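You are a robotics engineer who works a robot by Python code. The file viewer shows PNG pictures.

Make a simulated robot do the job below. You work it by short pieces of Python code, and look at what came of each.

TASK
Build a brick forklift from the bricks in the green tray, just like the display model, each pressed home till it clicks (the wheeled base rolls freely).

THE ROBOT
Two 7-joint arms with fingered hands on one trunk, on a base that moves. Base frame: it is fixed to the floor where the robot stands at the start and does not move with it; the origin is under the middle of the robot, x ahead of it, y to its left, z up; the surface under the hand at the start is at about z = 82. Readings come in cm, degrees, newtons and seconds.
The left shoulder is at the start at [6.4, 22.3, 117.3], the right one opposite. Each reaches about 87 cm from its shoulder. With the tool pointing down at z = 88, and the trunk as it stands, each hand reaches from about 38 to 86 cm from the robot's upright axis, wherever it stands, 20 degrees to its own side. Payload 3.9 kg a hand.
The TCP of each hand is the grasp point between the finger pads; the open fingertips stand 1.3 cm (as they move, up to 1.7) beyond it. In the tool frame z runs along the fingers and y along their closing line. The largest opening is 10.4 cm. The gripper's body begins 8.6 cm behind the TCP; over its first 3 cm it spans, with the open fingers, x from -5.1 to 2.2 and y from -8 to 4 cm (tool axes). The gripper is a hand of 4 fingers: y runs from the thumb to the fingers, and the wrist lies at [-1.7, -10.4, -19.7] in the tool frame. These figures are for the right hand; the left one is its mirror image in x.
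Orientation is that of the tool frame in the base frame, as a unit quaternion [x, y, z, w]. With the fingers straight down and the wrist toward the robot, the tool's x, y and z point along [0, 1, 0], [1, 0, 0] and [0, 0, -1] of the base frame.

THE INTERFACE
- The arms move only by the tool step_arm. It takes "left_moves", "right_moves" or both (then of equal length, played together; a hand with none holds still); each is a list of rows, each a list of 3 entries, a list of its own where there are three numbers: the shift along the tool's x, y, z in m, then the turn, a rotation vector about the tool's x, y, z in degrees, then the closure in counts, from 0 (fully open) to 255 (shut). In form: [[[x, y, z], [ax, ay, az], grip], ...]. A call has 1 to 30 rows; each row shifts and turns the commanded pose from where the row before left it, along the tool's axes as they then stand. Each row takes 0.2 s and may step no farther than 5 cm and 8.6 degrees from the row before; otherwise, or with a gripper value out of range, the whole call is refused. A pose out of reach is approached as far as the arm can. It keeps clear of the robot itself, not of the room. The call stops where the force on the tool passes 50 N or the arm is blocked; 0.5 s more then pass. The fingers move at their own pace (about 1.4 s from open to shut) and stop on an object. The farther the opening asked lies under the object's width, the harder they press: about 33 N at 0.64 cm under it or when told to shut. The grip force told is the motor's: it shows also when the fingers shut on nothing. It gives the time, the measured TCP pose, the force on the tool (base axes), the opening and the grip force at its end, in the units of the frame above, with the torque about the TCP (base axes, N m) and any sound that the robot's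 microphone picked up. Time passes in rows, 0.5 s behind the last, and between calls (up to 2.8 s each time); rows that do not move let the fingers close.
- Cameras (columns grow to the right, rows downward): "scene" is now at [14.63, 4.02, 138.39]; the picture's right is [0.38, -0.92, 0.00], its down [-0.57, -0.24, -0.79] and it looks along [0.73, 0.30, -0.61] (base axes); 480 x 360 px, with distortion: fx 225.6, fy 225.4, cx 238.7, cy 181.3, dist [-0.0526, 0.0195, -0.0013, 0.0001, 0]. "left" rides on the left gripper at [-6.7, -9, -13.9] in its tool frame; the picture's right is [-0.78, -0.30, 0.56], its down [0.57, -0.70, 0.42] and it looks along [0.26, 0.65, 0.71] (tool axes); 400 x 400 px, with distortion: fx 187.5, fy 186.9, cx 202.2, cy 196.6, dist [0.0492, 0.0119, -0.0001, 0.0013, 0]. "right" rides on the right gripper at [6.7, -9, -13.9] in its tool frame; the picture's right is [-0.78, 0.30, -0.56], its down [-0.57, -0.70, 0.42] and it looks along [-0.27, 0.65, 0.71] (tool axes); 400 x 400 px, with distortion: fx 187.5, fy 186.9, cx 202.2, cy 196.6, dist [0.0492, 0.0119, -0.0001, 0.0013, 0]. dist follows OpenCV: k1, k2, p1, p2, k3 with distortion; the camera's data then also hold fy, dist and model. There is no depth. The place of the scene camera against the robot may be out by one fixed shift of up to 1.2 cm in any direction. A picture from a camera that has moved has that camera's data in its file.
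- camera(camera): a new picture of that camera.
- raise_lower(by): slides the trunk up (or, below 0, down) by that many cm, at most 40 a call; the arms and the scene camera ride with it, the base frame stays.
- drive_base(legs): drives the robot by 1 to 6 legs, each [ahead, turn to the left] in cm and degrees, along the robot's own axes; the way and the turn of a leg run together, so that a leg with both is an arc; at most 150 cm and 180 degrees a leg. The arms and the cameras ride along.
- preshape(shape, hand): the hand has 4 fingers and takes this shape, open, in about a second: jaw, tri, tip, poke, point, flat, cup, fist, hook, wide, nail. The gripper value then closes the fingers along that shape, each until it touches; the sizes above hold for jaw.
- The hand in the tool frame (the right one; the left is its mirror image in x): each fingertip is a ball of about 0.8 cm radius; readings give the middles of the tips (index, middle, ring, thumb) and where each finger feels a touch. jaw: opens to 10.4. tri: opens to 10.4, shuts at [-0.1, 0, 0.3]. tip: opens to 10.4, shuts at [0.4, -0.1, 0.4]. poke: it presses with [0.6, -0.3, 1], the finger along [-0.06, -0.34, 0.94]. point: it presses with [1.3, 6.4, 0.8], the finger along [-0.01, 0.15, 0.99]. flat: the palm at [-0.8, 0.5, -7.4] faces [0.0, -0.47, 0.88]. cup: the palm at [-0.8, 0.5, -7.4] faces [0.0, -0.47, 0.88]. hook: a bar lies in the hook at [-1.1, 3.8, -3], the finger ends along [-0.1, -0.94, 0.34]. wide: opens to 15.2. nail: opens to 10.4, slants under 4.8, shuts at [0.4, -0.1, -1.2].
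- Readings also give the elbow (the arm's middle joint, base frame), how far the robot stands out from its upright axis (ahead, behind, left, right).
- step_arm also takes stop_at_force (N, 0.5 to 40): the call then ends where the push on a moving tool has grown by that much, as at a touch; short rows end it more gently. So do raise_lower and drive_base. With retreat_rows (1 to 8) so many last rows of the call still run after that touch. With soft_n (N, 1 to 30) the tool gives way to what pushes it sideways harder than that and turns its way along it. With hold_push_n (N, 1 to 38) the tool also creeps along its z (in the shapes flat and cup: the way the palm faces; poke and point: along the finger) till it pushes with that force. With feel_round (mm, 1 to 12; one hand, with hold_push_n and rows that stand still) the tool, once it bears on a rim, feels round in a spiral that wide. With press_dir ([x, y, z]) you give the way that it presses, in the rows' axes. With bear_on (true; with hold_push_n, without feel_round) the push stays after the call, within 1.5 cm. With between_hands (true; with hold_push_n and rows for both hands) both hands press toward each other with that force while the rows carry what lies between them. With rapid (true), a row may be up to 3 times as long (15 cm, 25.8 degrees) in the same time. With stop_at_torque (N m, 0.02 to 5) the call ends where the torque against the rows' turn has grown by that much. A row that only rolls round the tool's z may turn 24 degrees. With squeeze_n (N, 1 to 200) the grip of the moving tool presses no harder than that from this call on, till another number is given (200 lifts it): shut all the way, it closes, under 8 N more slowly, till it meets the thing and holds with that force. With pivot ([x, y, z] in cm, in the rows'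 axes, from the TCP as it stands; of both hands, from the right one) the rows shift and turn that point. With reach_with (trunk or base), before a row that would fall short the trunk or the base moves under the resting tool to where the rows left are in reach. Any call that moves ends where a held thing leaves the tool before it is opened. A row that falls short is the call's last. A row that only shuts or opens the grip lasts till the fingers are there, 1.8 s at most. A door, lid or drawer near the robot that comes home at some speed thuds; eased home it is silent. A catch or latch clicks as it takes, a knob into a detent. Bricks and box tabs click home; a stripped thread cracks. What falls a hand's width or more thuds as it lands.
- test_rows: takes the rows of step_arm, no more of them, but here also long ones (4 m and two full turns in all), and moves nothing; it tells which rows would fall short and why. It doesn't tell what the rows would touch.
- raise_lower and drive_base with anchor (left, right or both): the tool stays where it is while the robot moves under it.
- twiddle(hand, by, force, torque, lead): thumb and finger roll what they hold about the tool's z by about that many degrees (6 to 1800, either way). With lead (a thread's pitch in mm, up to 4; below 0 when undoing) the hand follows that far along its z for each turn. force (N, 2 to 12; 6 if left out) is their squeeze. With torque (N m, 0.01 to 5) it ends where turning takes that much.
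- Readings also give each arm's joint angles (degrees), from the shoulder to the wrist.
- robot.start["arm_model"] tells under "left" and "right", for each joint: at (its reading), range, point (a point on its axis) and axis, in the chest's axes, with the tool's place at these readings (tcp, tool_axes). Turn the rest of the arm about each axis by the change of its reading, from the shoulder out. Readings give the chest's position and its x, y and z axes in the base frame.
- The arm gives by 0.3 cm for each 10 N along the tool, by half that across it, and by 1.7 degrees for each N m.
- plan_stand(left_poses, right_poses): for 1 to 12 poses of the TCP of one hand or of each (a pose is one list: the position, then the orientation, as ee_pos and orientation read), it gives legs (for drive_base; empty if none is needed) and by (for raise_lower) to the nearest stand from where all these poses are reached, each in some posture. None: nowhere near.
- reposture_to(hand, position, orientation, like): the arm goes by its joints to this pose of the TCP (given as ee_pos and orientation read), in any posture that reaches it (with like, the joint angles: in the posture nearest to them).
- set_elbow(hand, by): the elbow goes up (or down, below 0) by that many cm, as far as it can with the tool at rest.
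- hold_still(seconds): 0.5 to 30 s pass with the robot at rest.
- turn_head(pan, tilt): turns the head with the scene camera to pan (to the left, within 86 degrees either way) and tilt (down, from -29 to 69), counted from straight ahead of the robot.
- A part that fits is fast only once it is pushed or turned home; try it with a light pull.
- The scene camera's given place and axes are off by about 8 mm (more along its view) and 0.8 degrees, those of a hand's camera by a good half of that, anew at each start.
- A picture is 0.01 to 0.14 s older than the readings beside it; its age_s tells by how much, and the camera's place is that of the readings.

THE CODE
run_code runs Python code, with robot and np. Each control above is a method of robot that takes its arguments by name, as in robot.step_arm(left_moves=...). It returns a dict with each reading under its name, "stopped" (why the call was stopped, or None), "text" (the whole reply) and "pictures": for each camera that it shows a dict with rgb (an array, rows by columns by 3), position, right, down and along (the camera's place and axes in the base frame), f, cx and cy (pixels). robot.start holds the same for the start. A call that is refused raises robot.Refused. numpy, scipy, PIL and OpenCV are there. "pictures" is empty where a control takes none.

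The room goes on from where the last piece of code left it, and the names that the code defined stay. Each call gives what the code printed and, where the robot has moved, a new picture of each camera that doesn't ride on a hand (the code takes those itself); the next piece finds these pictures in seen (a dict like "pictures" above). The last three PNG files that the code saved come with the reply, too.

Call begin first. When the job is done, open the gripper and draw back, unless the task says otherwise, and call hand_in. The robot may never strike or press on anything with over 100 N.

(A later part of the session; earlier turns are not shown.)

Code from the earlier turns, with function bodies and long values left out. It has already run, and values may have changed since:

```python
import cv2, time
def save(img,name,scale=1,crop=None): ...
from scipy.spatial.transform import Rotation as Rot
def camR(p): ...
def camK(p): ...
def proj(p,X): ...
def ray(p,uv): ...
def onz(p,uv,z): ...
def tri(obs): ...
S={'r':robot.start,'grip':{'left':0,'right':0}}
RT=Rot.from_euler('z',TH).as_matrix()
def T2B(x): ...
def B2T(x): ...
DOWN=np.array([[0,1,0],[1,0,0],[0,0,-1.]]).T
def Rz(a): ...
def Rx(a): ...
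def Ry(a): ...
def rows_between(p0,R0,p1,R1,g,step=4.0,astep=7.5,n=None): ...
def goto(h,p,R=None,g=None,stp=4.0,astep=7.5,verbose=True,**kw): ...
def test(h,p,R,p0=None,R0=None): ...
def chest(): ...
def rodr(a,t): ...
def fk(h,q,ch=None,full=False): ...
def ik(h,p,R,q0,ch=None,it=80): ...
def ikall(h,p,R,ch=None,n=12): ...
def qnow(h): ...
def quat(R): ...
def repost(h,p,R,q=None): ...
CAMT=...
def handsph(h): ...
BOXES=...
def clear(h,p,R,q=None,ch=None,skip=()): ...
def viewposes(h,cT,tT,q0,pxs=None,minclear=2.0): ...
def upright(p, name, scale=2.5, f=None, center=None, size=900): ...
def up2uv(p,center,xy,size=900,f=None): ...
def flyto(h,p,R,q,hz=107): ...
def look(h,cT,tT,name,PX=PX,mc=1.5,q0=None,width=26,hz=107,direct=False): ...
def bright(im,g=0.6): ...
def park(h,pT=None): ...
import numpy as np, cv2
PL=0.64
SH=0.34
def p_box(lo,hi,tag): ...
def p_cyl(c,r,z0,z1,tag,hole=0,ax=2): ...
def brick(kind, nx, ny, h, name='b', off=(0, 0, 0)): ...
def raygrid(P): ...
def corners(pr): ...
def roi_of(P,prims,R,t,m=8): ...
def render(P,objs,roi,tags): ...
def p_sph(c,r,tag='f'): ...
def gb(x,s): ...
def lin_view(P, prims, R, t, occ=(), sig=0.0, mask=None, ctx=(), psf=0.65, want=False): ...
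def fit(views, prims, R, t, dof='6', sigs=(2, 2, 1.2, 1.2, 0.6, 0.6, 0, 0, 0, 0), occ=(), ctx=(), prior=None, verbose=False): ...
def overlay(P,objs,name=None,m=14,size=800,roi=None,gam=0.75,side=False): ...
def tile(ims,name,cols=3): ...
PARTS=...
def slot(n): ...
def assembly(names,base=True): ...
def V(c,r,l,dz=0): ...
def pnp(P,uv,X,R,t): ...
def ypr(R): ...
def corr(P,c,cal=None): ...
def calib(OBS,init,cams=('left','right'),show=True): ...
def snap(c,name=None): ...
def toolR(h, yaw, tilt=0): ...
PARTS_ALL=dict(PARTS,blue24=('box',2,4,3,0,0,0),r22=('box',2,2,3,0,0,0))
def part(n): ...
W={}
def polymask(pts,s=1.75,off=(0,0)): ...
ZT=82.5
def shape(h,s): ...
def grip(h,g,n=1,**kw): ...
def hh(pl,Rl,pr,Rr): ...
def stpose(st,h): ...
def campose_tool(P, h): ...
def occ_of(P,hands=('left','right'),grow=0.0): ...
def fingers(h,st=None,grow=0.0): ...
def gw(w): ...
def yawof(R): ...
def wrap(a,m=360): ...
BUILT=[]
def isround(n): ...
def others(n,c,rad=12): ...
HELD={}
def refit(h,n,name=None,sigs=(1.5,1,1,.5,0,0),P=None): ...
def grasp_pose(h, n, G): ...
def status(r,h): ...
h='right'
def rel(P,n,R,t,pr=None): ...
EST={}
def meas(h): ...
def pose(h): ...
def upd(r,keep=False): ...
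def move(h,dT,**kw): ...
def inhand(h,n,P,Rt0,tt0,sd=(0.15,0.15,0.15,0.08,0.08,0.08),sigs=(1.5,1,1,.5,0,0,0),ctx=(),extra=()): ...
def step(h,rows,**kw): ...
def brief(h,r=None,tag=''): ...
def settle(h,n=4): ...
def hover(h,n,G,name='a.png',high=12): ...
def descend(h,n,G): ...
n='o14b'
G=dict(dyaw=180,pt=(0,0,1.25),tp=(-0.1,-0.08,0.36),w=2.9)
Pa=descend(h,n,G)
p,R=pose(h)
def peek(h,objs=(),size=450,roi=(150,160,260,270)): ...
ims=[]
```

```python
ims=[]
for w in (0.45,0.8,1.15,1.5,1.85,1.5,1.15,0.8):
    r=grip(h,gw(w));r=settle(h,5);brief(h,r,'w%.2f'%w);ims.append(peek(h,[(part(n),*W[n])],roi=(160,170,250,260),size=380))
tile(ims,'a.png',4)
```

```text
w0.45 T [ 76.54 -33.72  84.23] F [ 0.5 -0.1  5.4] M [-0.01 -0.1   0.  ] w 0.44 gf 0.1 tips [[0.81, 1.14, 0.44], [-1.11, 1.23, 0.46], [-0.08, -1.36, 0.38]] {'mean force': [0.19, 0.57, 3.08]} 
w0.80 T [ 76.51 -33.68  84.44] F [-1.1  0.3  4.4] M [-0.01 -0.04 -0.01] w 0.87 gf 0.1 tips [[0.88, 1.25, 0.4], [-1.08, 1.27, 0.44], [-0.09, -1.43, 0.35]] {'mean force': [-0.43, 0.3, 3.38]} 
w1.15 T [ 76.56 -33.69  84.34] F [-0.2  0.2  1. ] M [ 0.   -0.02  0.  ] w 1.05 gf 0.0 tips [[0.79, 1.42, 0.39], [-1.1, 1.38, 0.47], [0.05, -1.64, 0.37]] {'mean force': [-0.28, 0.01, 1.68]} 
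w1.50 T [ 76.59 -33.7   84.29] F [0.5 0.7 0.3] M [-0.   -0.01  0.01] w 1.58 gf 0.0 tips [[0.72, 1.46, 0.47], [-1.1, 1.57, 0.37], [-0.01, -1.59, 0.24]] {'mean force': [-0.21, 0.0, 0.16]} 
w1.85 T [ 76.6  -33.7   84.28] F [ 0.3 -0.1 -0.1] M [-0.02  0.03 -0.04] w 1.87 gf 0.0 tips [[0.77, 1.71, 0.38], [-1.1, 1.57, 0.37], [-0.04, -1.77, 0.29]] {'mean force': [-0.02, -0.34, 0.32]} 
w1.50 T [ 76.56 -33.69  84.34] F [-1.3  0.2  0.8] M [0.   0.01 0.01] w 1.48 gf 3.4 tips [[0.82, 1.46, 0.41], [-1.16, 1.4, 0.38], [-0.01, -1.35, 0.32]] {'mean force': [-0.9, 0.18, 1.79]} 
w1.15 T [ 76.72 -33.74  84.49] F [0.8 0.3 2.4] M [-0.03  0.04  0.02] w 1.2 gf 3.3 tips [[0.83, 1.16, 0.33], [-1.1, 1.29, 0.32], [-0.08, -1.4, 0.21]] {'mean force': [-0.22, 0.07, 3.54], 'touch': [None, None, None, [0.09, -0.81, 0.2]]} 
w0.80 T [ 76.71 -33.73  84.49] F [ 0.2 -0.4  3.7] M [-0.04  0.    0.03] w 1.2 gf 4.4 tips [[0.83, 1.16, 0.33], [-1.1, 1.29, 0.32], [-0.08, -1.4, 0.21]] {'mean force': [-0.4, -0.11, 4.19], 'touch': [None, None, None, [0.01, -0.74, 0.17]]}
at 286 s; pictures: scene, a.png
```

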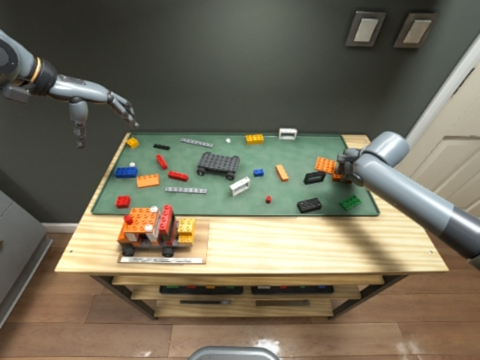

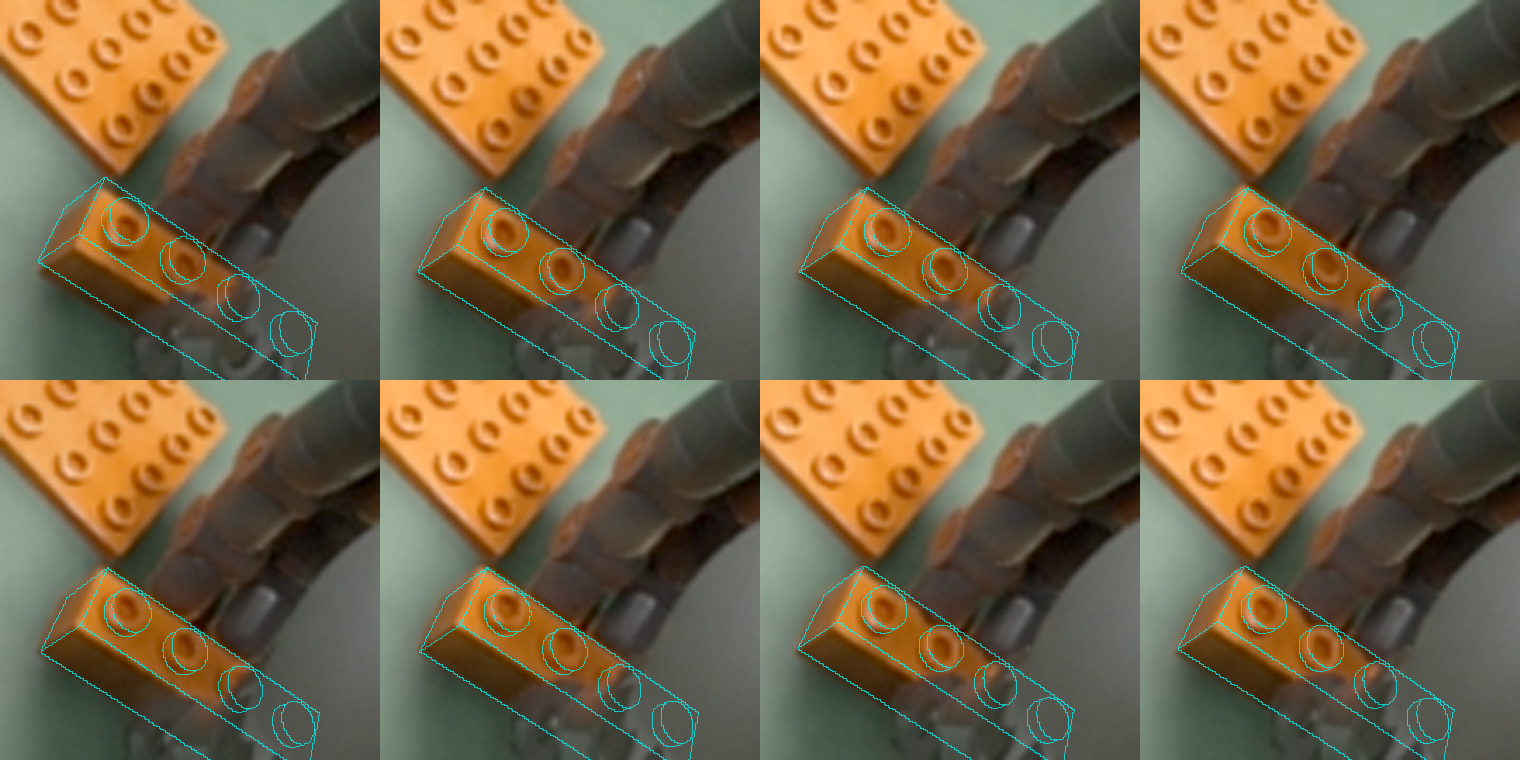

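```python
r=grip(h,gw(2.2));settle(h,3);EST.clear()
p,R=grasp_pose(h,n,G);goto(h,p+[0,0,-0.05],R,verbose=False);r=settle(h,4);brief(h,r,'low')
Pa=snap(h);ims=[]
r=grip(h,gw(1.75));r=settle(h,2);brief(h,r,'1.75')
r=grip(h,gw(1.3));brief(h,r,'1.3')
r=move(h,[0,0,1.0],verbose=False);r=settle(h,4);brief(h,r,'lift')
p,R=campose_tool(Pa,h);HELD[n]=(h,R.T@W[n][0],R.T@(W[n][1]-p))
def ih(h,n,show=True,**kw):
    P=snap(h);Rt,tt,inf,Ww=inhand(h,n,P,*HELD[n][1:],**kw)
    print('  inhand',tt,'tilt/yaw',np.degrees(Rot.from_matrix(Rt@(Rz(G['dyaw'])@DOWN@G.get('tilt',np.eye(3)))).as_rotvec()).round(1),inf['sc'],'z %.2f'%Ww[1][2])
    HELD[n]=(h,Rt,tt);return overlay(P,[(part(n),*Ww)],m=15,size=450,gam=0.6)
ims.append(ih(h,n));tile(ims,'a.png')
```

```text
low T [ 76.56 -33.92  83.95] F [0.2 1.1 0.1] M [ 0.02 -0.02  0.  ] w 2.38 gf 0.1 tips [[0.8, 1.92, 0.37], [-1.14, 1.88, 0.46], [-0.02, -2.01, 0.22]] {'mean force': [-0.23, 0.11, -0.07]} 
1.75 T [ 76.56 -33.93  83.95] F [ 0.8  0.7 -0.2] M [-0.01 -0.02  0.02] w 2.0 gf 0.1 tips [[0.84, 1.64, 0.39], [-1.09, 1.71, 0.37], [0.0, -1.82, 0.2]] {'mean force': [0.1, 0.1, 0.17]} 
1.3 T [ 76.62 -33.92  84.  ] F [-0.1 -0.6  2.8] M [-0.01  0.    0.03] w 1.63 gf 4.4 tips [[0.8, 1.56, 0.3], [-1.11, 1.47, 0.38], [-0.04, -1.51, 0.2]] {'mean force': [-0.44, -0.15, 0.75]} 
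lift T [ 76.53 -33.79  84.83] F [ 1.1 -0.2  4.9] M [-0.02 -0.   -0.01] w 1.25 gf 1.0 tips [[0.77, 1.34, 0.34], [-1.05, 1.42, 0.28], [0.06, -1.41, 0.33]] {'mean force': [0.23, -0.12, 4.21]} 
  inhand [-0.02  0.11  1.09] tilt/yaw [-3.2  1.3  2.5] [0.31] z 83.85
at 294 s; pictures: scene, a.png
```

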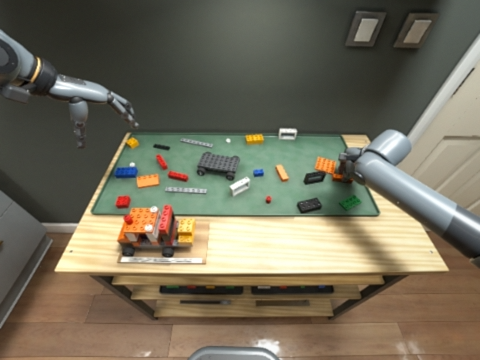

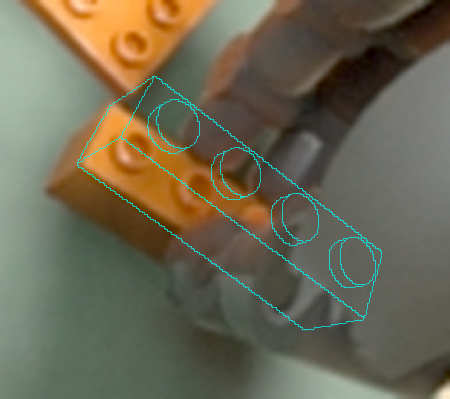

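```python
HELD.clear()
r=settle(h,5);brief(h,r)
P=snap(h);R2,t2,inf=fit([P],part(n),*W[n],'6',sigs=(2,2,1.5,1,1,.5,0,0,0),occ=occ_of(P),prior=(*W[n],(.3,.3,.3,.3,.3,.3)))
print(B2T(t2),ypr(R2),inf['sc'],B2T(W[n][1]));p,R=campose_tool(P,h);print(R.T@(t2-p))
a=overlay(P,[(part(n),R2,t2),occ_of(P,(h,))[0]],roi=(155,165,245,255),size=700,gam=0.5,side=True)
b=overlay(Pa,[(part(n),*W[n]),occ_of(Pa,(h,))[0]],roi=(155,165,245,255),size=700,gam=0.5,side=True)
tile([a,b],'a.png',1)
```

```text
T [ 76.53 -33.78  84.83] F [ 0.8 -1.3  4. ] M [ 0.03 -0.06  0.03] w 1.2 gf 0.5 tips [[0.76, 1.29, 0.38], [-1.05, 1.42, 0.28], [0.06, -1.41, 0.33]] {'mean force': [0.39, 0.07, 2.9]} 
[ 76.54 -33.93  82.65] [170.78   1.97   0.83] [0.63] [ 76.47 -33.9   82.5 ]
[0.05 0.01 2.3 ]
at 295 s; pictures: scene, a.png
```

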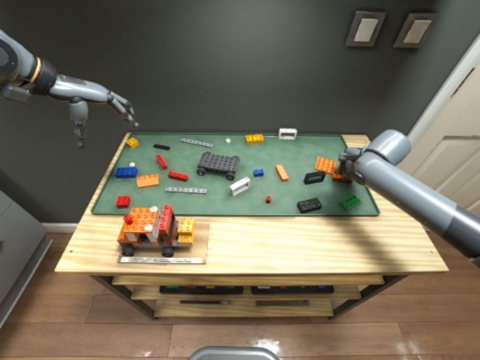

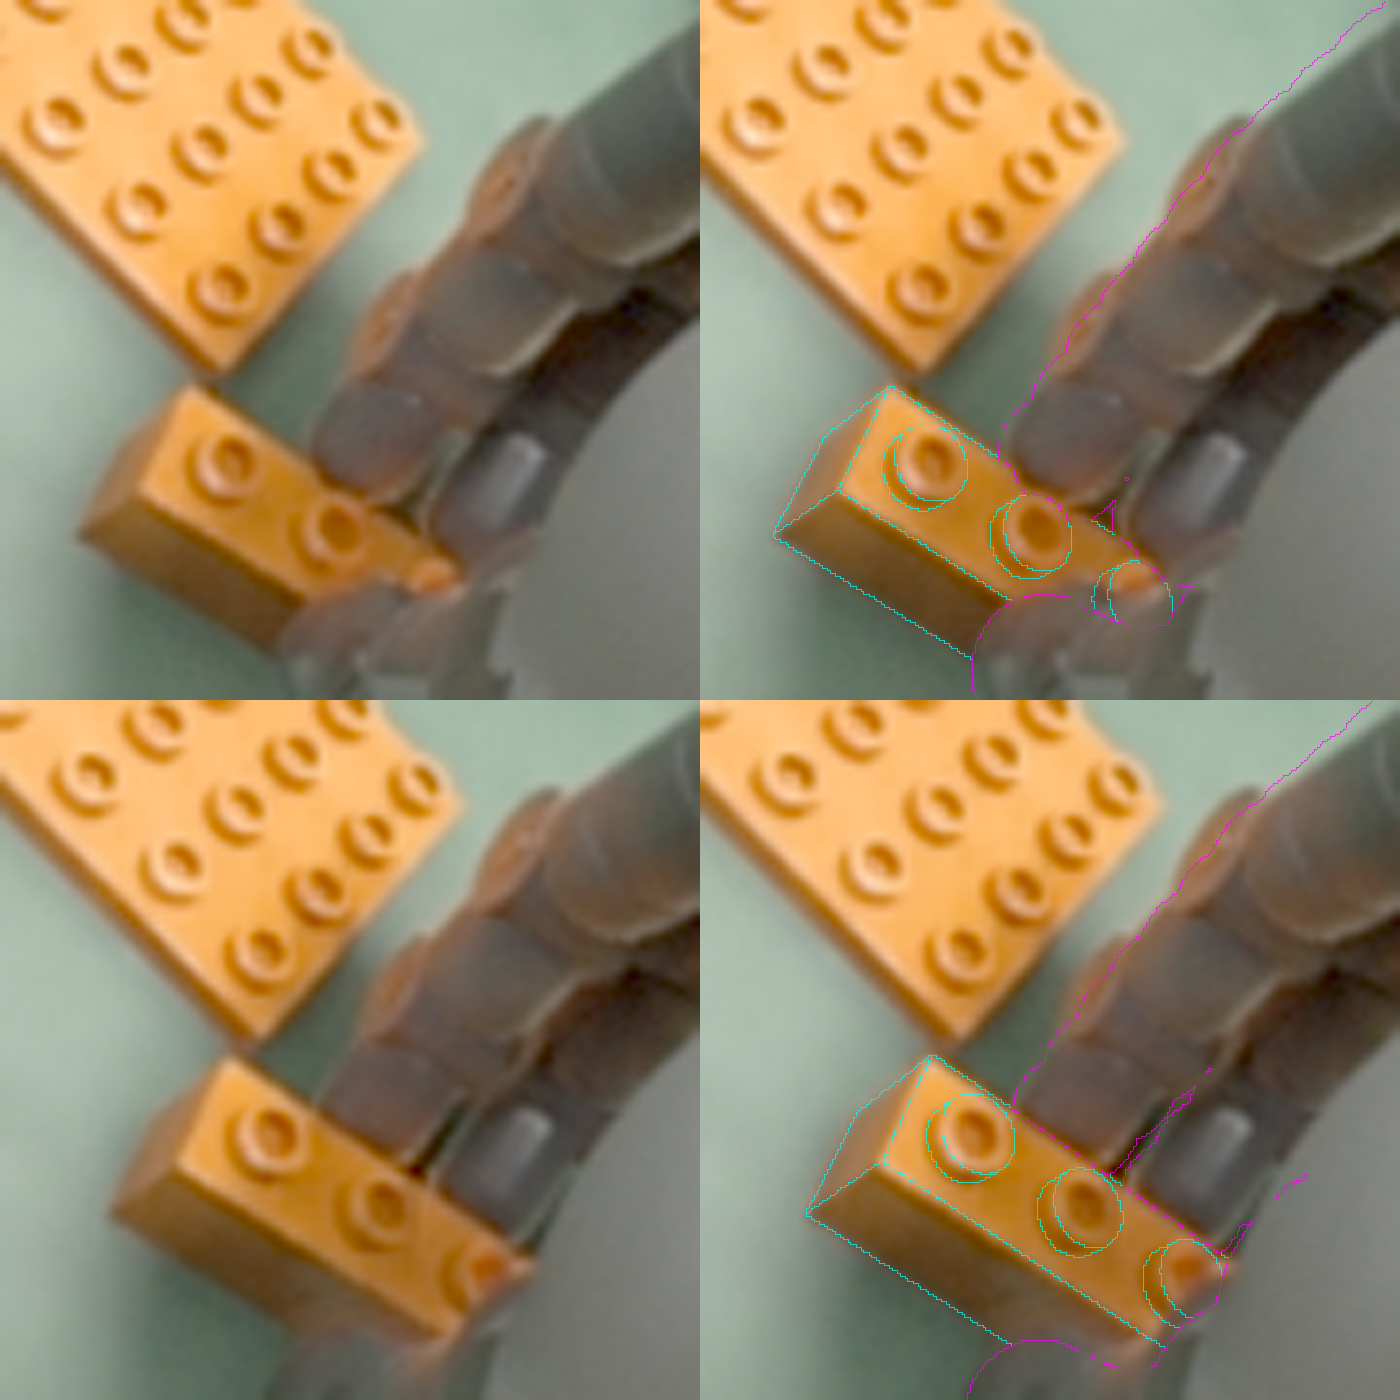

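```python
r=grip(h,gw(2.4));settle(h,3);EST.clear();refit(h,n)
G['pt']=(0,0,1.0)
p,R=grasp_pose(h,n,G);goto(h,p,R,verbose=False,stop_at_force=4);r=settle(h,4);brief(h,r,'low')
Pa=snap(h);ims=[]
r=grip(h,gw(1.8),squeeze_n=15);r=settle(h,2);brief(h,r,'1.8')
for w in (1.4,1.0):
    r=grip(h,gw(w));brief(h,r,'%.1f'%w)
    for i in range(3): r=settle(h,3);brief(h,r,'   ')
    ims.append(peek(h,[(part(n),*W[n])],roi=(160,170,250,260),size=500))
tile(ims,'a.png')
```

```text
refit o14b [ 76.59 -33.94  82.5 ] yaw 171.6 moved [ 0.12 -0.04  0.  ] 0.9 [0.65]
low T [ 76.67 -34.01  83.9 ] F [ 0.   0.4 -0.5] M [0.03 0.01 0.  ] w 2.28 gf 0.2 tips [[0.95, 1.96, 0.5], [-1.12, 1.83, 0.42], [0.06, -2.09, 0.3]] {'mean force': [0.15, 0.22, 0.24]} 
1.8 T [ 76.77 -34.12  83.91] F [0.8 0.4 0.4] M [ 0.02 -0.02 -0.01] w 1.76 gf 0.9 tips [[0.85, 1.65, 0.22], [-1.12, 1.6, 0.34], [0.04, -1.59, 0.21]] {'mean force': [0.69, -0.04, 2.03]} 
  EXTRA {'stopped in row 1 (right hand)': 'the held thing left the tool; the commanded pose is now the measured one'}
1.4 T [ 76.71 -34.06  83.94] F [0.1 0.4 1.3] M [ 0.01 -0.06  0.  ] w 1.41 gf 14.6 tips [[0.81, 1.25, 0.3], [-1.15, 1.19, 0.2], [0.13, -0.98, 0.14]] {'mean force': [0.27, 0.04, -0.04], 'touch': [[0.88, 0.86, 0.27], [-0.92, 0.94, 0.52], None, [0.11, -0.61, 0.1]]} stopped in row 1 (right hand): the held thing left the tool; the commanded pose is now the measured one
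    T [ 76.73 -34.03  83.92] F [ 0.9 -1.2  2.9] M [-0.02 -0.05  0.  ] w 1.52 gf 4.5 tips [[0.73, 1.42, 0.36], [-1.07, 1.49, 0.33], [0.04, -1.39, 0.22]] {'mean force': [0.9, -0.08, 2.47]} 
    T [ 76.73 -34.03  83.9 ] F [ 2.  -0.6  2.8] M [-0.01 -0.04 -0.02] w 1.48 gf 2.4 tips [[0.73, 1.42, 0.36], [-1.07, 1.49, 0.33], [0.06, -1.52, 0.27]] {'mean force': [0.64, 0.09, 3.4]} 
    T [ 76.7  -34.03  83.91] F [ 1.2 -0.7  2.7] M [-0.   -0.04  0.  ] w 1.28 gf 0.6 tips [[0.75, 1.49, 0.32], [-1.04, 1.46, 0.44], [0.06, -1.52, 0.27]] {'mean force': [1.0, -0.42, 3.27]} 
1.0 T [ 76.73 -34.03  83.96] F [ 1.1 -0.3  3.7] M [-0.04 -0.07 -0.02] w 1.29 gf 13.5 tips [[0.76, 1.44, 0.42], [-1.12, 1.32, 0.24], [0.13, -1.22, 0.25]] {'mean force': [1.32, 0.09, 2.6]} 
    T [ 76.79 -33.99  84.11] F [ 0.2 -1.4  6.3] M [-0.   -0.09 -0.02] w 1.0 gf 1.5 tips [[0.83, 1.36, 0.38], [-1.11, 1.32, 0.42], [0.02, -1.32, 0.31]] {'mean force': [0.62, -0.31, 2.06]} 
    T [ 76.73 -33.98  83.91] F [ 1.4 -0.5  4.4] M [-0.02 -0.07  0.02] w 0.96 gf 0.7 tips [[0.87, 1.42, 0.41], [-1.09, 1.4, 0.42], [0.0, -1.43, 0.35]] {'mean force': [1.49, 0.12, 4.1]} 
    T [ 76.72 -33.97  83.89] F [ 2.3 -0.8  2. ] M [-0.02  0.04 -0.01] w 0.9 gf 0.7 tips [[0.87, 1.42, 0.41], [-1.1, 1.29, 0.44], [-0.02, -1.53, 0.35]] {'mean force': [1.26, 0.11, 3.29]}
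at 309 s; pictures: scene, a.png
```

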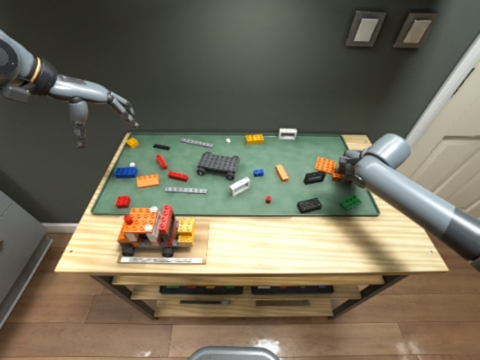

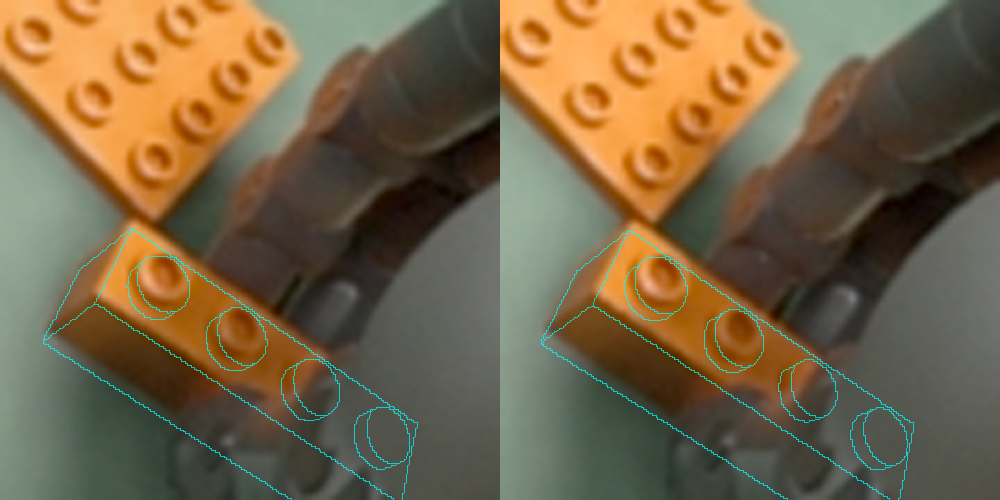

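```python
r=grip(h,gw(2.4),squeeze_n=5);settle(h,3);EST.clear();refit(h,n)
G['pt']=(0,0,1.15)
p,R=grasp_pose(h,n,G);goto(h,p,R,verbose=False,stop_at_force=4);r=settle(h,4);brief(h,r,'low')
Pa=snap(h);ims=[]
r=grip(h,255,squeeze_n=5);brief(h,r,'shut');r=settle(h,4);brief(h,r,'   ')
p,R=campose_tool(Pa,h);HELD[n]=(h,R.T@W[n][0],R.T@(W[n][1]-p));ims.append(ih(h,n))
for i in range(2):
    r=move(h,[0,0,0.6],verbose=False);r=settle(h,4);brief(h,r,'lift');ims.append(ih(h,n))
tile(ims,'a.png')
```

```text
refit o14b [ 76.72 -33.93  82.5 ] yaw 169.2 moved [0.14 0.02 0.  ] -2.4 [0.61]
low T [ 76.83 -33.8   83.97] F [-0.9 -0.2 -0.1] M [0.04 0.01 0.  ] w 2.28 gf 0.2 tips [[0.99, 1.98, 0.38], [-1.1, 1.93, 0.42], [-0.02, -2.15, 0.26]] {'mean force': [0.07, 0.06, -0.08]} 
shut T [ 76.87 -33.82  84.26] F [ 3.7 -1.3  6.9] M [-0.06 -0.18 -0.02] w 0.08 gf 5.3 tips [[0.66, 0.78, 0.5], [-1.12, 0.86, 0.49], [-0.03, -1.51, 0.48]] {'mean force': [0.69, 0.01, 1.91]} 
    T [ 77.   -33.76  84.05] F [ 2.  -1.   2.3] M [ 0.01 -0.08  0.01] w 0.14 gf 4.8 tips [[0.66, 0.78, 0.5], [-1.1, 0.82, 0.41], [0.01, -1.38, 0.3]] {'mean force': [1.43, -0.31, 2.24]} 
  inhand [-0.2  -0.23  1.45] tilt/yaw [-1.7 -0.8 -1. ] [0.62] z 82.53
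lift T [ 76.9  -33.82  84.61] F [ 0.3 -0.6  0.2] M [-0.   -0.03 -0.02] w 0.14 gf 5.0 tips [[0.69, 0.68, 0.52], [-1.16, 0.8, 0.36], [0.01, -1.38, 0.3]] {'mean force': [-0.16, -0.02, -0.25], 'touch': [[0.76, 0.54, 0.56], [-1.15, 0.46, 0.37], None, [-0.1, -0.98, 0.4]]} 
  inhand [-0.22 -0.24  1.43] tilt/yaw [-0.5 -1.  -1.1] [0.61] z 83.21
lift T [ 76.91 -33.74  85.2 ] F [-0.3 -0.3 -1. ] M [0.01 0.02 0.02] w 0.14 gf 5.3 tips [[0.69, 0.68, 0.52], [-1.16, 0.8, 0.36], [0.01, -1.38, 0.3]] {'mean force': [-0.14, -0.25, -0.1], 'touch': [[0.69, 0.49, 0.48], [-1.06, 0.55, 0.36], None, [-0.02, -1.05, 0.29]]} 
  inhand [-0.2  -0.26  1.44] tilt/yaw [ 0.1 -0.6 -1.1] [0.62] z 83.72
at 318 s; pictures: scene, a.png
```

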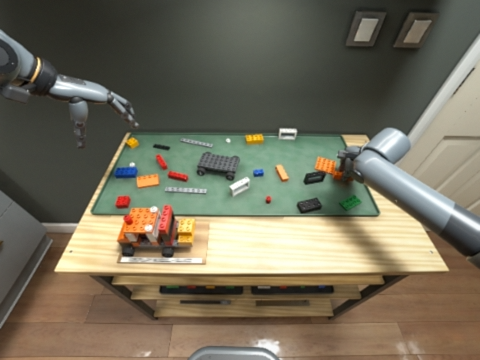

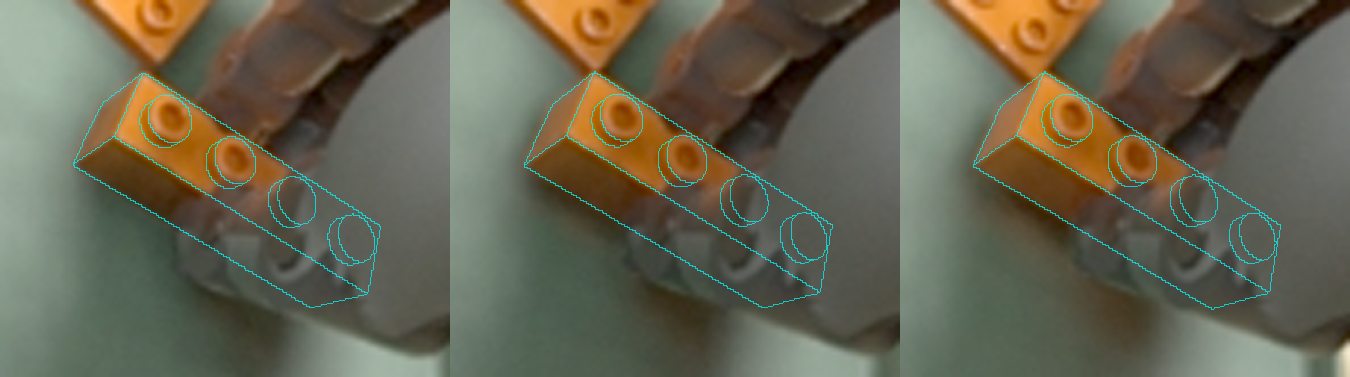

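```python
def target(n,flip=0,dz=0.,off=(0,0)):
    Rb,tb=W['base'];return Rb@Rz(flip),tb+Rb@(slot(n)+[off[0],off[1],dz])
def tool_for(n,R,t):
    _,Rt,tt=HELD[n];Rh=R@Rt.T;return t-Rh@tt,Rh
def veh(): return assembly(BUILT)
def recam(P,Rfit,tfit,Rref,tref):
    A=Rref@Rfit.T;Q=dict(P);Q['position']=tref+A@(P['position']-tfit);Q['right'],Q['down'],Q['along']=camR(P)@A.T
    return Q,A
def measure(h,n,flip,cams=None,name='a.png',coarse=False,sd=0.08,quiet=False):
    cams=cams or [h];views=[];V=veh()
    for c in cams:
        P=snap(c)
        if c==h:
            p,R=campose_tool(P,h);Rp,tp=R@HELD[n][1],p+R@HELD[n][2]
        occ=occ_of(P,grow=0.05);Rb,tb=W['base']
        hb=[(part(n),Rp,tp)];oth=others('base',tb)
        if c==h:
            if coarse: Rb,tb,inf=fit([P],V,Rb,tb,'xyyaw',sigs=(3,3,2,2,1.2),occ=occ+hb+oth)
            R1,t1,inf=fit([P],V,Rb,tb,'6',sigs=(1.2,.6,0,0),occ=occ+hb+oth,prior=(Rz(yawof(Rb))@RT,np.r_[tb[:2],ZB],(.5,.5,.08,.005,.005,.05)))
            Rref,tref=RT@Rz(yawof(R1)),np.r_[t1[:2],ZB];mv=Rref.T@(tref-W['base'][1]);W['base']=(Rref,tref)
        else:
            R1,t1,inf=fit([P],V,Rb,tb,'6',sigs=(2,1.2,.6,0,0),occ=occ+hb+oth,prior=(Rb,tb,(.2,.2,.2,.007,.007,.007)))
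        Q,A=recam(P,R1,t1,Rref,tref);Q['occ']=[(pr,A@R_,tref+A@(t_-t1)) for pr,R_,t_ in occ];Q['scv']=inf['sc'][0];views.append(Q)
        if c==h: Rp,tp=A@Rp,tref+A@(tp-t1);Rtool,ptool=A@R,tref+A@(p-t1)
    R2,t2,inf=fit(views,part(n),Rp,tp,'6',sigs=(1.2,.6,0,0,0),ctx=[(V,Rref,tref)],prior=(Rp,tp,(sd,sd,sd,sd/3,sd/3,sd/3)))
    if isround(n): R2=Rot.align_vectors([R2[:,2]],[Rp[:,2]])[0].as_matrix()@Rp
    ch=Rtool.T@(t2-ptool)-HELD[n][2];HELD[n]=(h,Rtool.T@R2,Rtool.T@(t2-ptool))
    Rt,tt=target(n,flip);e=Rref.T@(t2-tt);er=np.degrees(Rref.T@Rot.from_matrix(R2@Rt.T).as_rotvec())
    if isround(n): er=np.degrees(Rref.T@np.cross([0,0,1],R2[:,2]))
    if not quiet: print('  err',e,'rot',er.round(1),'| base moved',mv[:2],'inhand',HELD[n][2],'chg',ch,'sc',[v['scv'] for v in views],inf['sc'])
    S['lastpart']=(R2,t2);S['views']=views
    if name: tile([overlay(v,[(part(n),R2,t2),(V,Rref,tref)],m=25,size=560,gam=0.55,side=True) for v in views],name,1)
    return e,er
ZB=85.68
def correct(h,n,e,er,dz,off=(0,0),rot=True,**kw):
    Rb=W['base'][0];p,R=pose(h);c=p+R@HELD[n][2];dR=Rot.from_rotvec(-Rb@np.radians(er)*np.array(rot,float)).as_matrix()
    c2=c+Rb@(np.array([off[0],off[1],dz])-e)
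    return goto(h,c2+dR@(p-c),dR@R,verbose=False,**kw)
move(h,[0,0,9],stp=2)
p,R=tool_for(n,*target('o14a',180,5));
HELD['o14a']=HELD.pop('o14b');W['o14b']=W['o14a'];n='o14a'   # the two orange bricks are alike: swap names
goto(h,p+[0,0,2],R,stp=3);goto(h,p,R);r=settle(h);brief(h)
e,er=measure(h,n,180,coarse=True)
```

```text
right at T [ 76.83 -33.77  94.25] err 0.05 0.1 F [-0.1, 0.5, -1.0] w 0.14
right at T [80.17  4.71 94.08] err 0.06 0.1 F [-0.2, -0.6, 0.5] w 0.14
right at T [80.22  4.72 92.11] err 0.03 0.1 F [0.1, -0.2, -0.7] w 0.14
 T [80.28  4.72 92.06] F [ 0.2  0.2 -0.2] M [ 0.01  0.02 -0.01] w 0.14 gf 5.3 tips [[0.69, 0.68, 0.52], [-1.16, 0.8, 0.36], [0.01, -1.38, 0.3]] {'mean force': [0.06, 0.01, -0.02], 'touch': [[0.69, 0.49, 0.44], [-1.06, 0.59, 0.43], None, [0.0, -1.03, 0.23]]} 
  err [ 0.03 -0.09  4.92] rot [ 0.2  0.6 -0.4] | base moved [-0.05  0.1 ] inhand [-0.21 -0.27  1.44] chg [-0.01 -0.01 -0.  ] sc [np.float32(0.69)] [0.56]
at 324 s; pictures: scene, a.png
```

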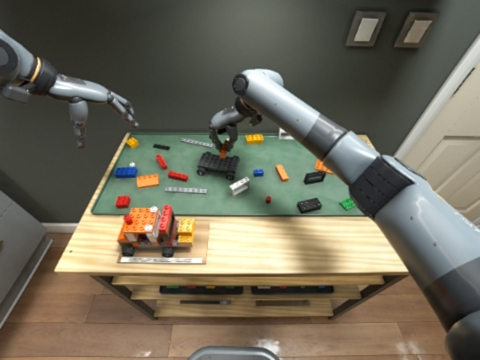

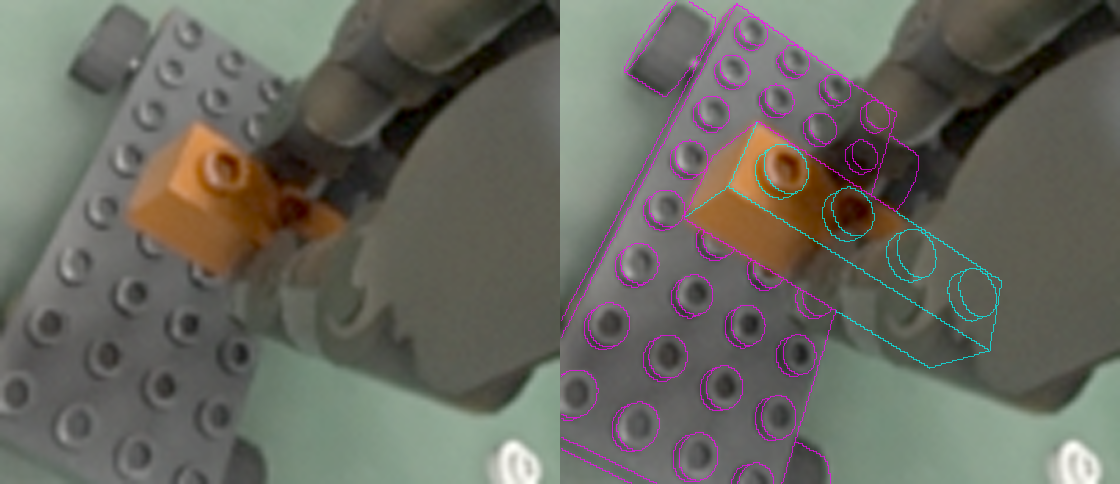

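```python
WY0=3.5;WY1=4.7;WR=1.4
def hsph(h,p=None,R=None,sp=None):
    if p is None: p,R=pose(h)
    if sp is None: sp=np.r_[fingers(h),handsph(h)[-3:]]
    return np.c_[sp[:,:3]@R.T+p,sp[:,3]]
def ssdist(A,B): return (np.linalg.norm(A[:,None,:3]-B[None,:,:3],axis=2)-A[:,3][:,None]-B[:,3][None]).min()
def arm_sph(h,q):
    pts=fk(h,q,None,True)[2];return np.array([np.r_[pts[3]+(pts[5]-pts[3])*t,5.5] for t in np.linspace(0,1,7)])
def objdist(A,skip=(),verbose=False):
    out={'floor':(A[:,2]-A[:,3]-ZT).min()};X=B2T(A[:,:3])
    for k in ('model','wall'):
        lo,hi=BOXES[k];out[k]=(np.linalg.norm(np.maximum(np.maximum(np.array(lo)-X,X-np.array(hi)),0),axis=1)-A[:,3]).min()
    for m in W:
        if m in BUILT or m in HELD or m in skip: continue
        R,t=W[m];L=(A[:,:3]-t)@R
        if m=='base':
            bx=[(np.array([-6.6,-4.8,-3.2]),np.array([6.6,4.8,-0.4])),(np.array([-6.4,-3.2,-1]),np.array([6.4,3.2,.34]))]
            for b in BUILT:
                k,nx,ny,hh_=PARTS[b][:4];s=slot(b);bx.append((s-[nx*.8,ny*.8,0],s+[nx*.8,ny*.8,hh_*PL+SH]))
        else:
            k,nx,ny,hh_=PARTS_ALL[m][:4];bx=[(np.array([-nx*.8,-ny*.8,0]),np.array([nx*.8,ny*.8,hh_*PL+SH]))]
        out[m]=min((np.linalg.norm(np.maximum(np.maximum(lo-L,L-hi),0),axis=1)-A[:,3]).min() for lo,hi in bx)
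    k=min(out,key=out.get)
    return out[k],k
def obs_search(o,site,azs,els=(20,30,40),ds=(19,22),other=(),mc=2.0,top=4):
    # o: observing hand; other: sphere arrays of the working hand in its poses
    sp=np.r_[fingers(o),handsph(o)[-3:]];s=1 if o=='left' else -1;res=[];q0=qnow(o)
    for az in azs:
      for el in els:
        for D in ds:
            u=T2B([np.cos(np.radians(az))*np.cos(np.radians(el)),np.sin(np.radians(az))*np.cos(np.radians(el)),np.sin(np.radians(el))]);c=site+D*u
            for x,y in ((0.6,0),(0.5,-0.45),(0.1,-0.62),(0.55,0.45),(-0.3,-0.62)):
                v=CAMT[o][1].T@np.array([s*x,y,1]);v/=np.linalg.norm(v);R0=Rot.align_vectors([-u],[v])[0].as_matrix()
                for a in range(0,360,20):
                    R=Rot.from_rotvec(u*np.radians(a)).as_matrix()@R0;p=c-R@CAMT[o][0]
                    if R[2,2]>0.3 or p[2]<86: continue
                    A=hsph(o,p,R,sp);d=min([ssdist(A,B) for B in other]+[9])
                    if d<mc+0.5: continue
                    d2,k=objdist(A)
                    if d2<mc: continue
                    res.append([np.degrees(Rot.from_matrix(R@pose(o)[1].T).magnitude())*0.2+D*2+el*0.3-3*min(d,d2,4),p,R,(az,el,D,x,y),d,d2])
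    res.sort(key=lambda r:r[0]);out=[]
    for r in res[:60]:
        q,e,m=ik(o,r[1],r[2],q0,it=50)
        if e<0.2 and m>14 and np.abs(q-q0).max()<110:
            F=arm_sph(o,q)
            if objdist(F)[0]>mc and min([ssdist(F,B) for B in other]+[9])>mc: out.append(r+[q,m])
        if len(out)>=top: break
    for r in out: print(B2T(r[1]).round(1),r[3],'hand %.1f obj %.1f'%(r[4],r[5]),r[6].round(),round(r[7]))
    return out
shape('left','fist');print(S['r']['left_fingertips'])
site=target(n)[1]+[0,0,1]
oth=[np.r_[hsph(h,*tool_for(n,*target(n,180,dz))),arm_sph(h,qnow(h))] for dz in (0,5)]
t0=time.time();O=obs_search('left',site,(120,135,150),other=oth);print(time.time()-t0)
```

```text
[[-0.83, -0.56, -5.44], [1.08, -0.82, -5.09], [3.04, -1.14, -5.5], [-2.39, 1.97, -1.93]]
[84.6 16.8 88.9] (135, 40, 19, 0.5, -0.45) hand 3.5 obj 3.4 [ 44.  45. -47.  91.  38. -51.   9.] 53
[85.4 18.3 87.9] (120, 30, 22, 0.5, -0.45) hand 6.7 obj 3.9 [ 40.  46. -37.  85.  65. -42. -18.] 59
[84.6 18.5 88.3] (120, 40, 22, 0.5, -0.45) hand 6.5 obj 4.1 [ 47.  46. -42.  82.  63. -53.  -8.] 62
[88.2 14.5 90. ] (120, 30, 19, 0.5, -0.45) hand 2.6 obj 4.5 [ 43.  43. -41.  84.  60. -34. -31.] 60
2.1231789588928223
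at 326 s; pictures: scene
```

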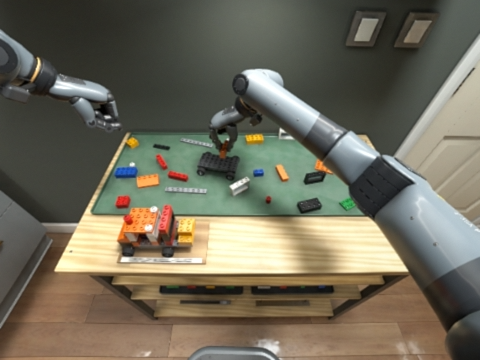

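```python
_f1=fingers
def fingers(h,st=None,grow=0.0):
    sp=_f1(h,st,grow);st=st or S['r'];s=1 if h=='right' else -1
    if st[h+'_shape']=='fist': sp=np.r_[sp,[[s*1.0,-3.3,-6,1.7],[s*1.5,-2,-3.8,1.3],[s*2,0,-2.6,1.1],[s*.5,-3.2,-8,2]]]
    return sp
def obs_go(o,c):
    p,R=c[1],c[2];p0,R0=pose(o);s=1 if o=='left' else -1
    if p0[2]<96: goto(o,[*(p0+T2B([0,4*s,0]))[:2],98],verbose=False,stop_at_force=6)
    goto(o,[*(p+T2B([0,5*s,0]))[:2],max(99,p[2]+5)],R,verbose=False);goto(o,p,R,stop_at_force=4,verbose=False);settle(o,2);print('obs',B2T(pose(o)[0]),'elbow',B2T(S['r'][o+'_elbow']))
obs_go('left',O[0])
correct(h,n,e,er,1.0,stop_at_force=3);settle(h)
e,er=measure(h,n,180,name=None)
e,er=measure(h,n,180,['right','left'])
```

```text
obs [84.56 16.72 88.88] elbow [ 41.37  38.01 103.35]
  err [0.02 0.05 1.07] rot [0.  0.1 0.3] | base moved [ 0.18 -0.04] inhand [-0.21 -0.29  1.44] chg [ 0.01 -0.02 -0.  ] sc [np.float32(0.62)] [0.52]
  err [0.08 0.02 0.95] rot [ 0.4  0.5 -0.2] | base moved [ 0.01 -0.  ] inhand [-0.24 -0.22  1.57] chg [-0.04  0.06  0.13] sc [np.float32(0.62), np.float32(0.62)] [0.51 0.55]
at 336 s; pictures: scene, a.png
```

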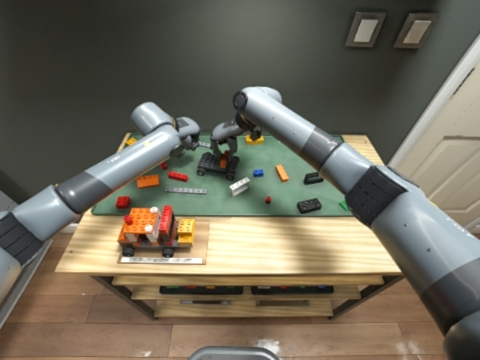

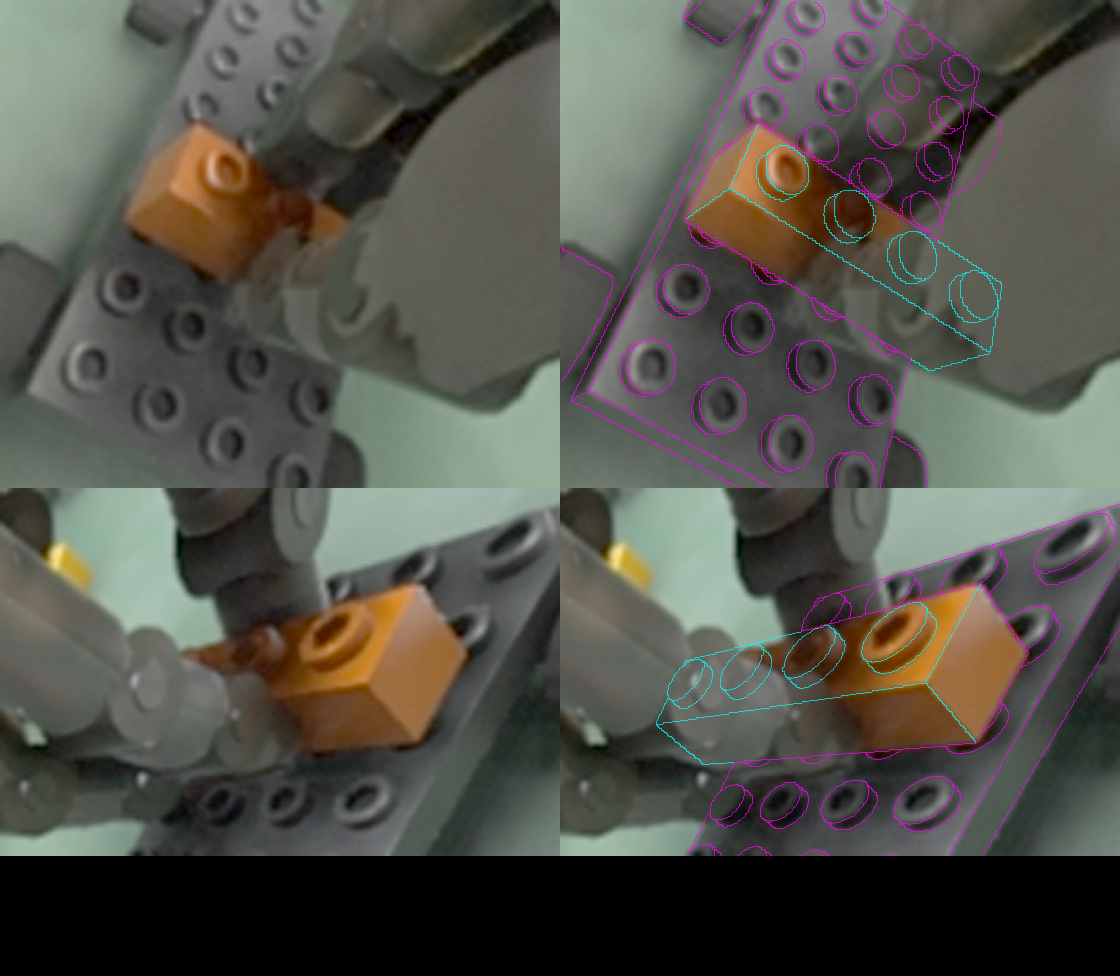

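```python
def mf(h): return B2T(S['r'].get(h+'_mean force',S['r'][h+'_wrist_force']))
def lower(h,dz,still=3,**kw):
    R=pose(h)[1];g=S['grip'][h]
    return step(h,[[(R.T@[0,0,-dz/100]).tolist(),[0,0,0],g]]+[[[0,0,0],[0,0,0],g]]*still,**kw)
correct(h,n,e,er,0.55);settle(h)
e,er=measure(h,n,180,['right','left'],name=None)
correct(h,n,e,er,0.35);r=settle(h);brief(h)
e,er=measure(h,n,180,['right','left'],name=None)
for i in range(3):
    r=lower(h,0.15);brief(h)
    e,er=measure(h,n,180,['right','left'])
    if mf(h)[2]>4: break
```

```text
err [-0.01  0.02  0.58] rot [0.2 0.1 0.3] | base moved [-0.11 -0.04] inhand [-0.25 -0.17  1.63] chg [-0.    0.05  0.06] sc [np.float32(0.61), np.float32(0.61)] [0.5  0.58]
 T [80.22  4.54 87.64] F [1.5 0.4 0.7] M [ 0.    0.03 -0.02] w 0.03 gf 4.9 tips [[0.69, 0.68, 0.52], [-1.16, 0.8, 0.36], [-0.09, -1.34, 0.27]] {'mean force': [1.12, -0.14, 0.43], 'touch': [[0.71, 0.53, 0.53], [-1.1, 0.45, 0.45], None, [0.04, -0.99, 0.4]]} 
  err [0.01 0.   0.37] rot [-0.3  0.2 -0.2] | base moved [-0.12  0.05] inhand [-0.28 -0.17  1.62] chg [-0.03  0.   -0.01] sc [np.float32(0.6), np.float32(0.61)] [0.5  0.57]
 T [80.15  4.7  87.5 ] F [ 0.9 -0.   2. ] M [-0.02 -0.    0.02] w 0.04 gf 4.9 tips [[0.69, 0.68, 0.52], [-1.16, 0.8, 0.36], [-0.09, -1.34, 0.27]] {'mean force': [0.3, 0.24, 2.64], 'touch': [[0.69, 0.53, 0.56], [-1.15, 0.57, 0.36], None, [-0.02, -1.01, 0.38]]} 
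  err [0.01 0.   0.35] rot [-0.3  0.2 -0.1] | base moved [0.02 0.01] inhand [-0.26 -0.19  1.56] chg [ 0.02 -0.02 -0.06] sc [np.float32(0.62), np.float32(0.62)] [0.52 0.54]
 T [80.21  4.72 87.67] F [ 0.7 -0.2  5. ] M [0.03 0.01 0.01] w 0.05 gf 5.0 tips [[0.69, 0.68, 0.52], [-1.16, 0.8, 0.36], [-0.09, -1.34, 0.27]] {'mean force': [0.73, 0.12, 4.96], 'touch': [[0.76, 0.5, 0.57], [-1.09, 0.43, 0.39], None, [-0.04, -1.05, 0.4]]} 
  err [0.02 0.   0.31] rot [-0.   0.3  0.2] | base moved [0.12 0.02] inhand [-0.26 -0.19  1.54] chg [ 0.    0.   -0.02] sc [np.float32(0.61), np.float32(0.61)] [0.52 0.56]
at 342 s; pictures: scene, a.png
```

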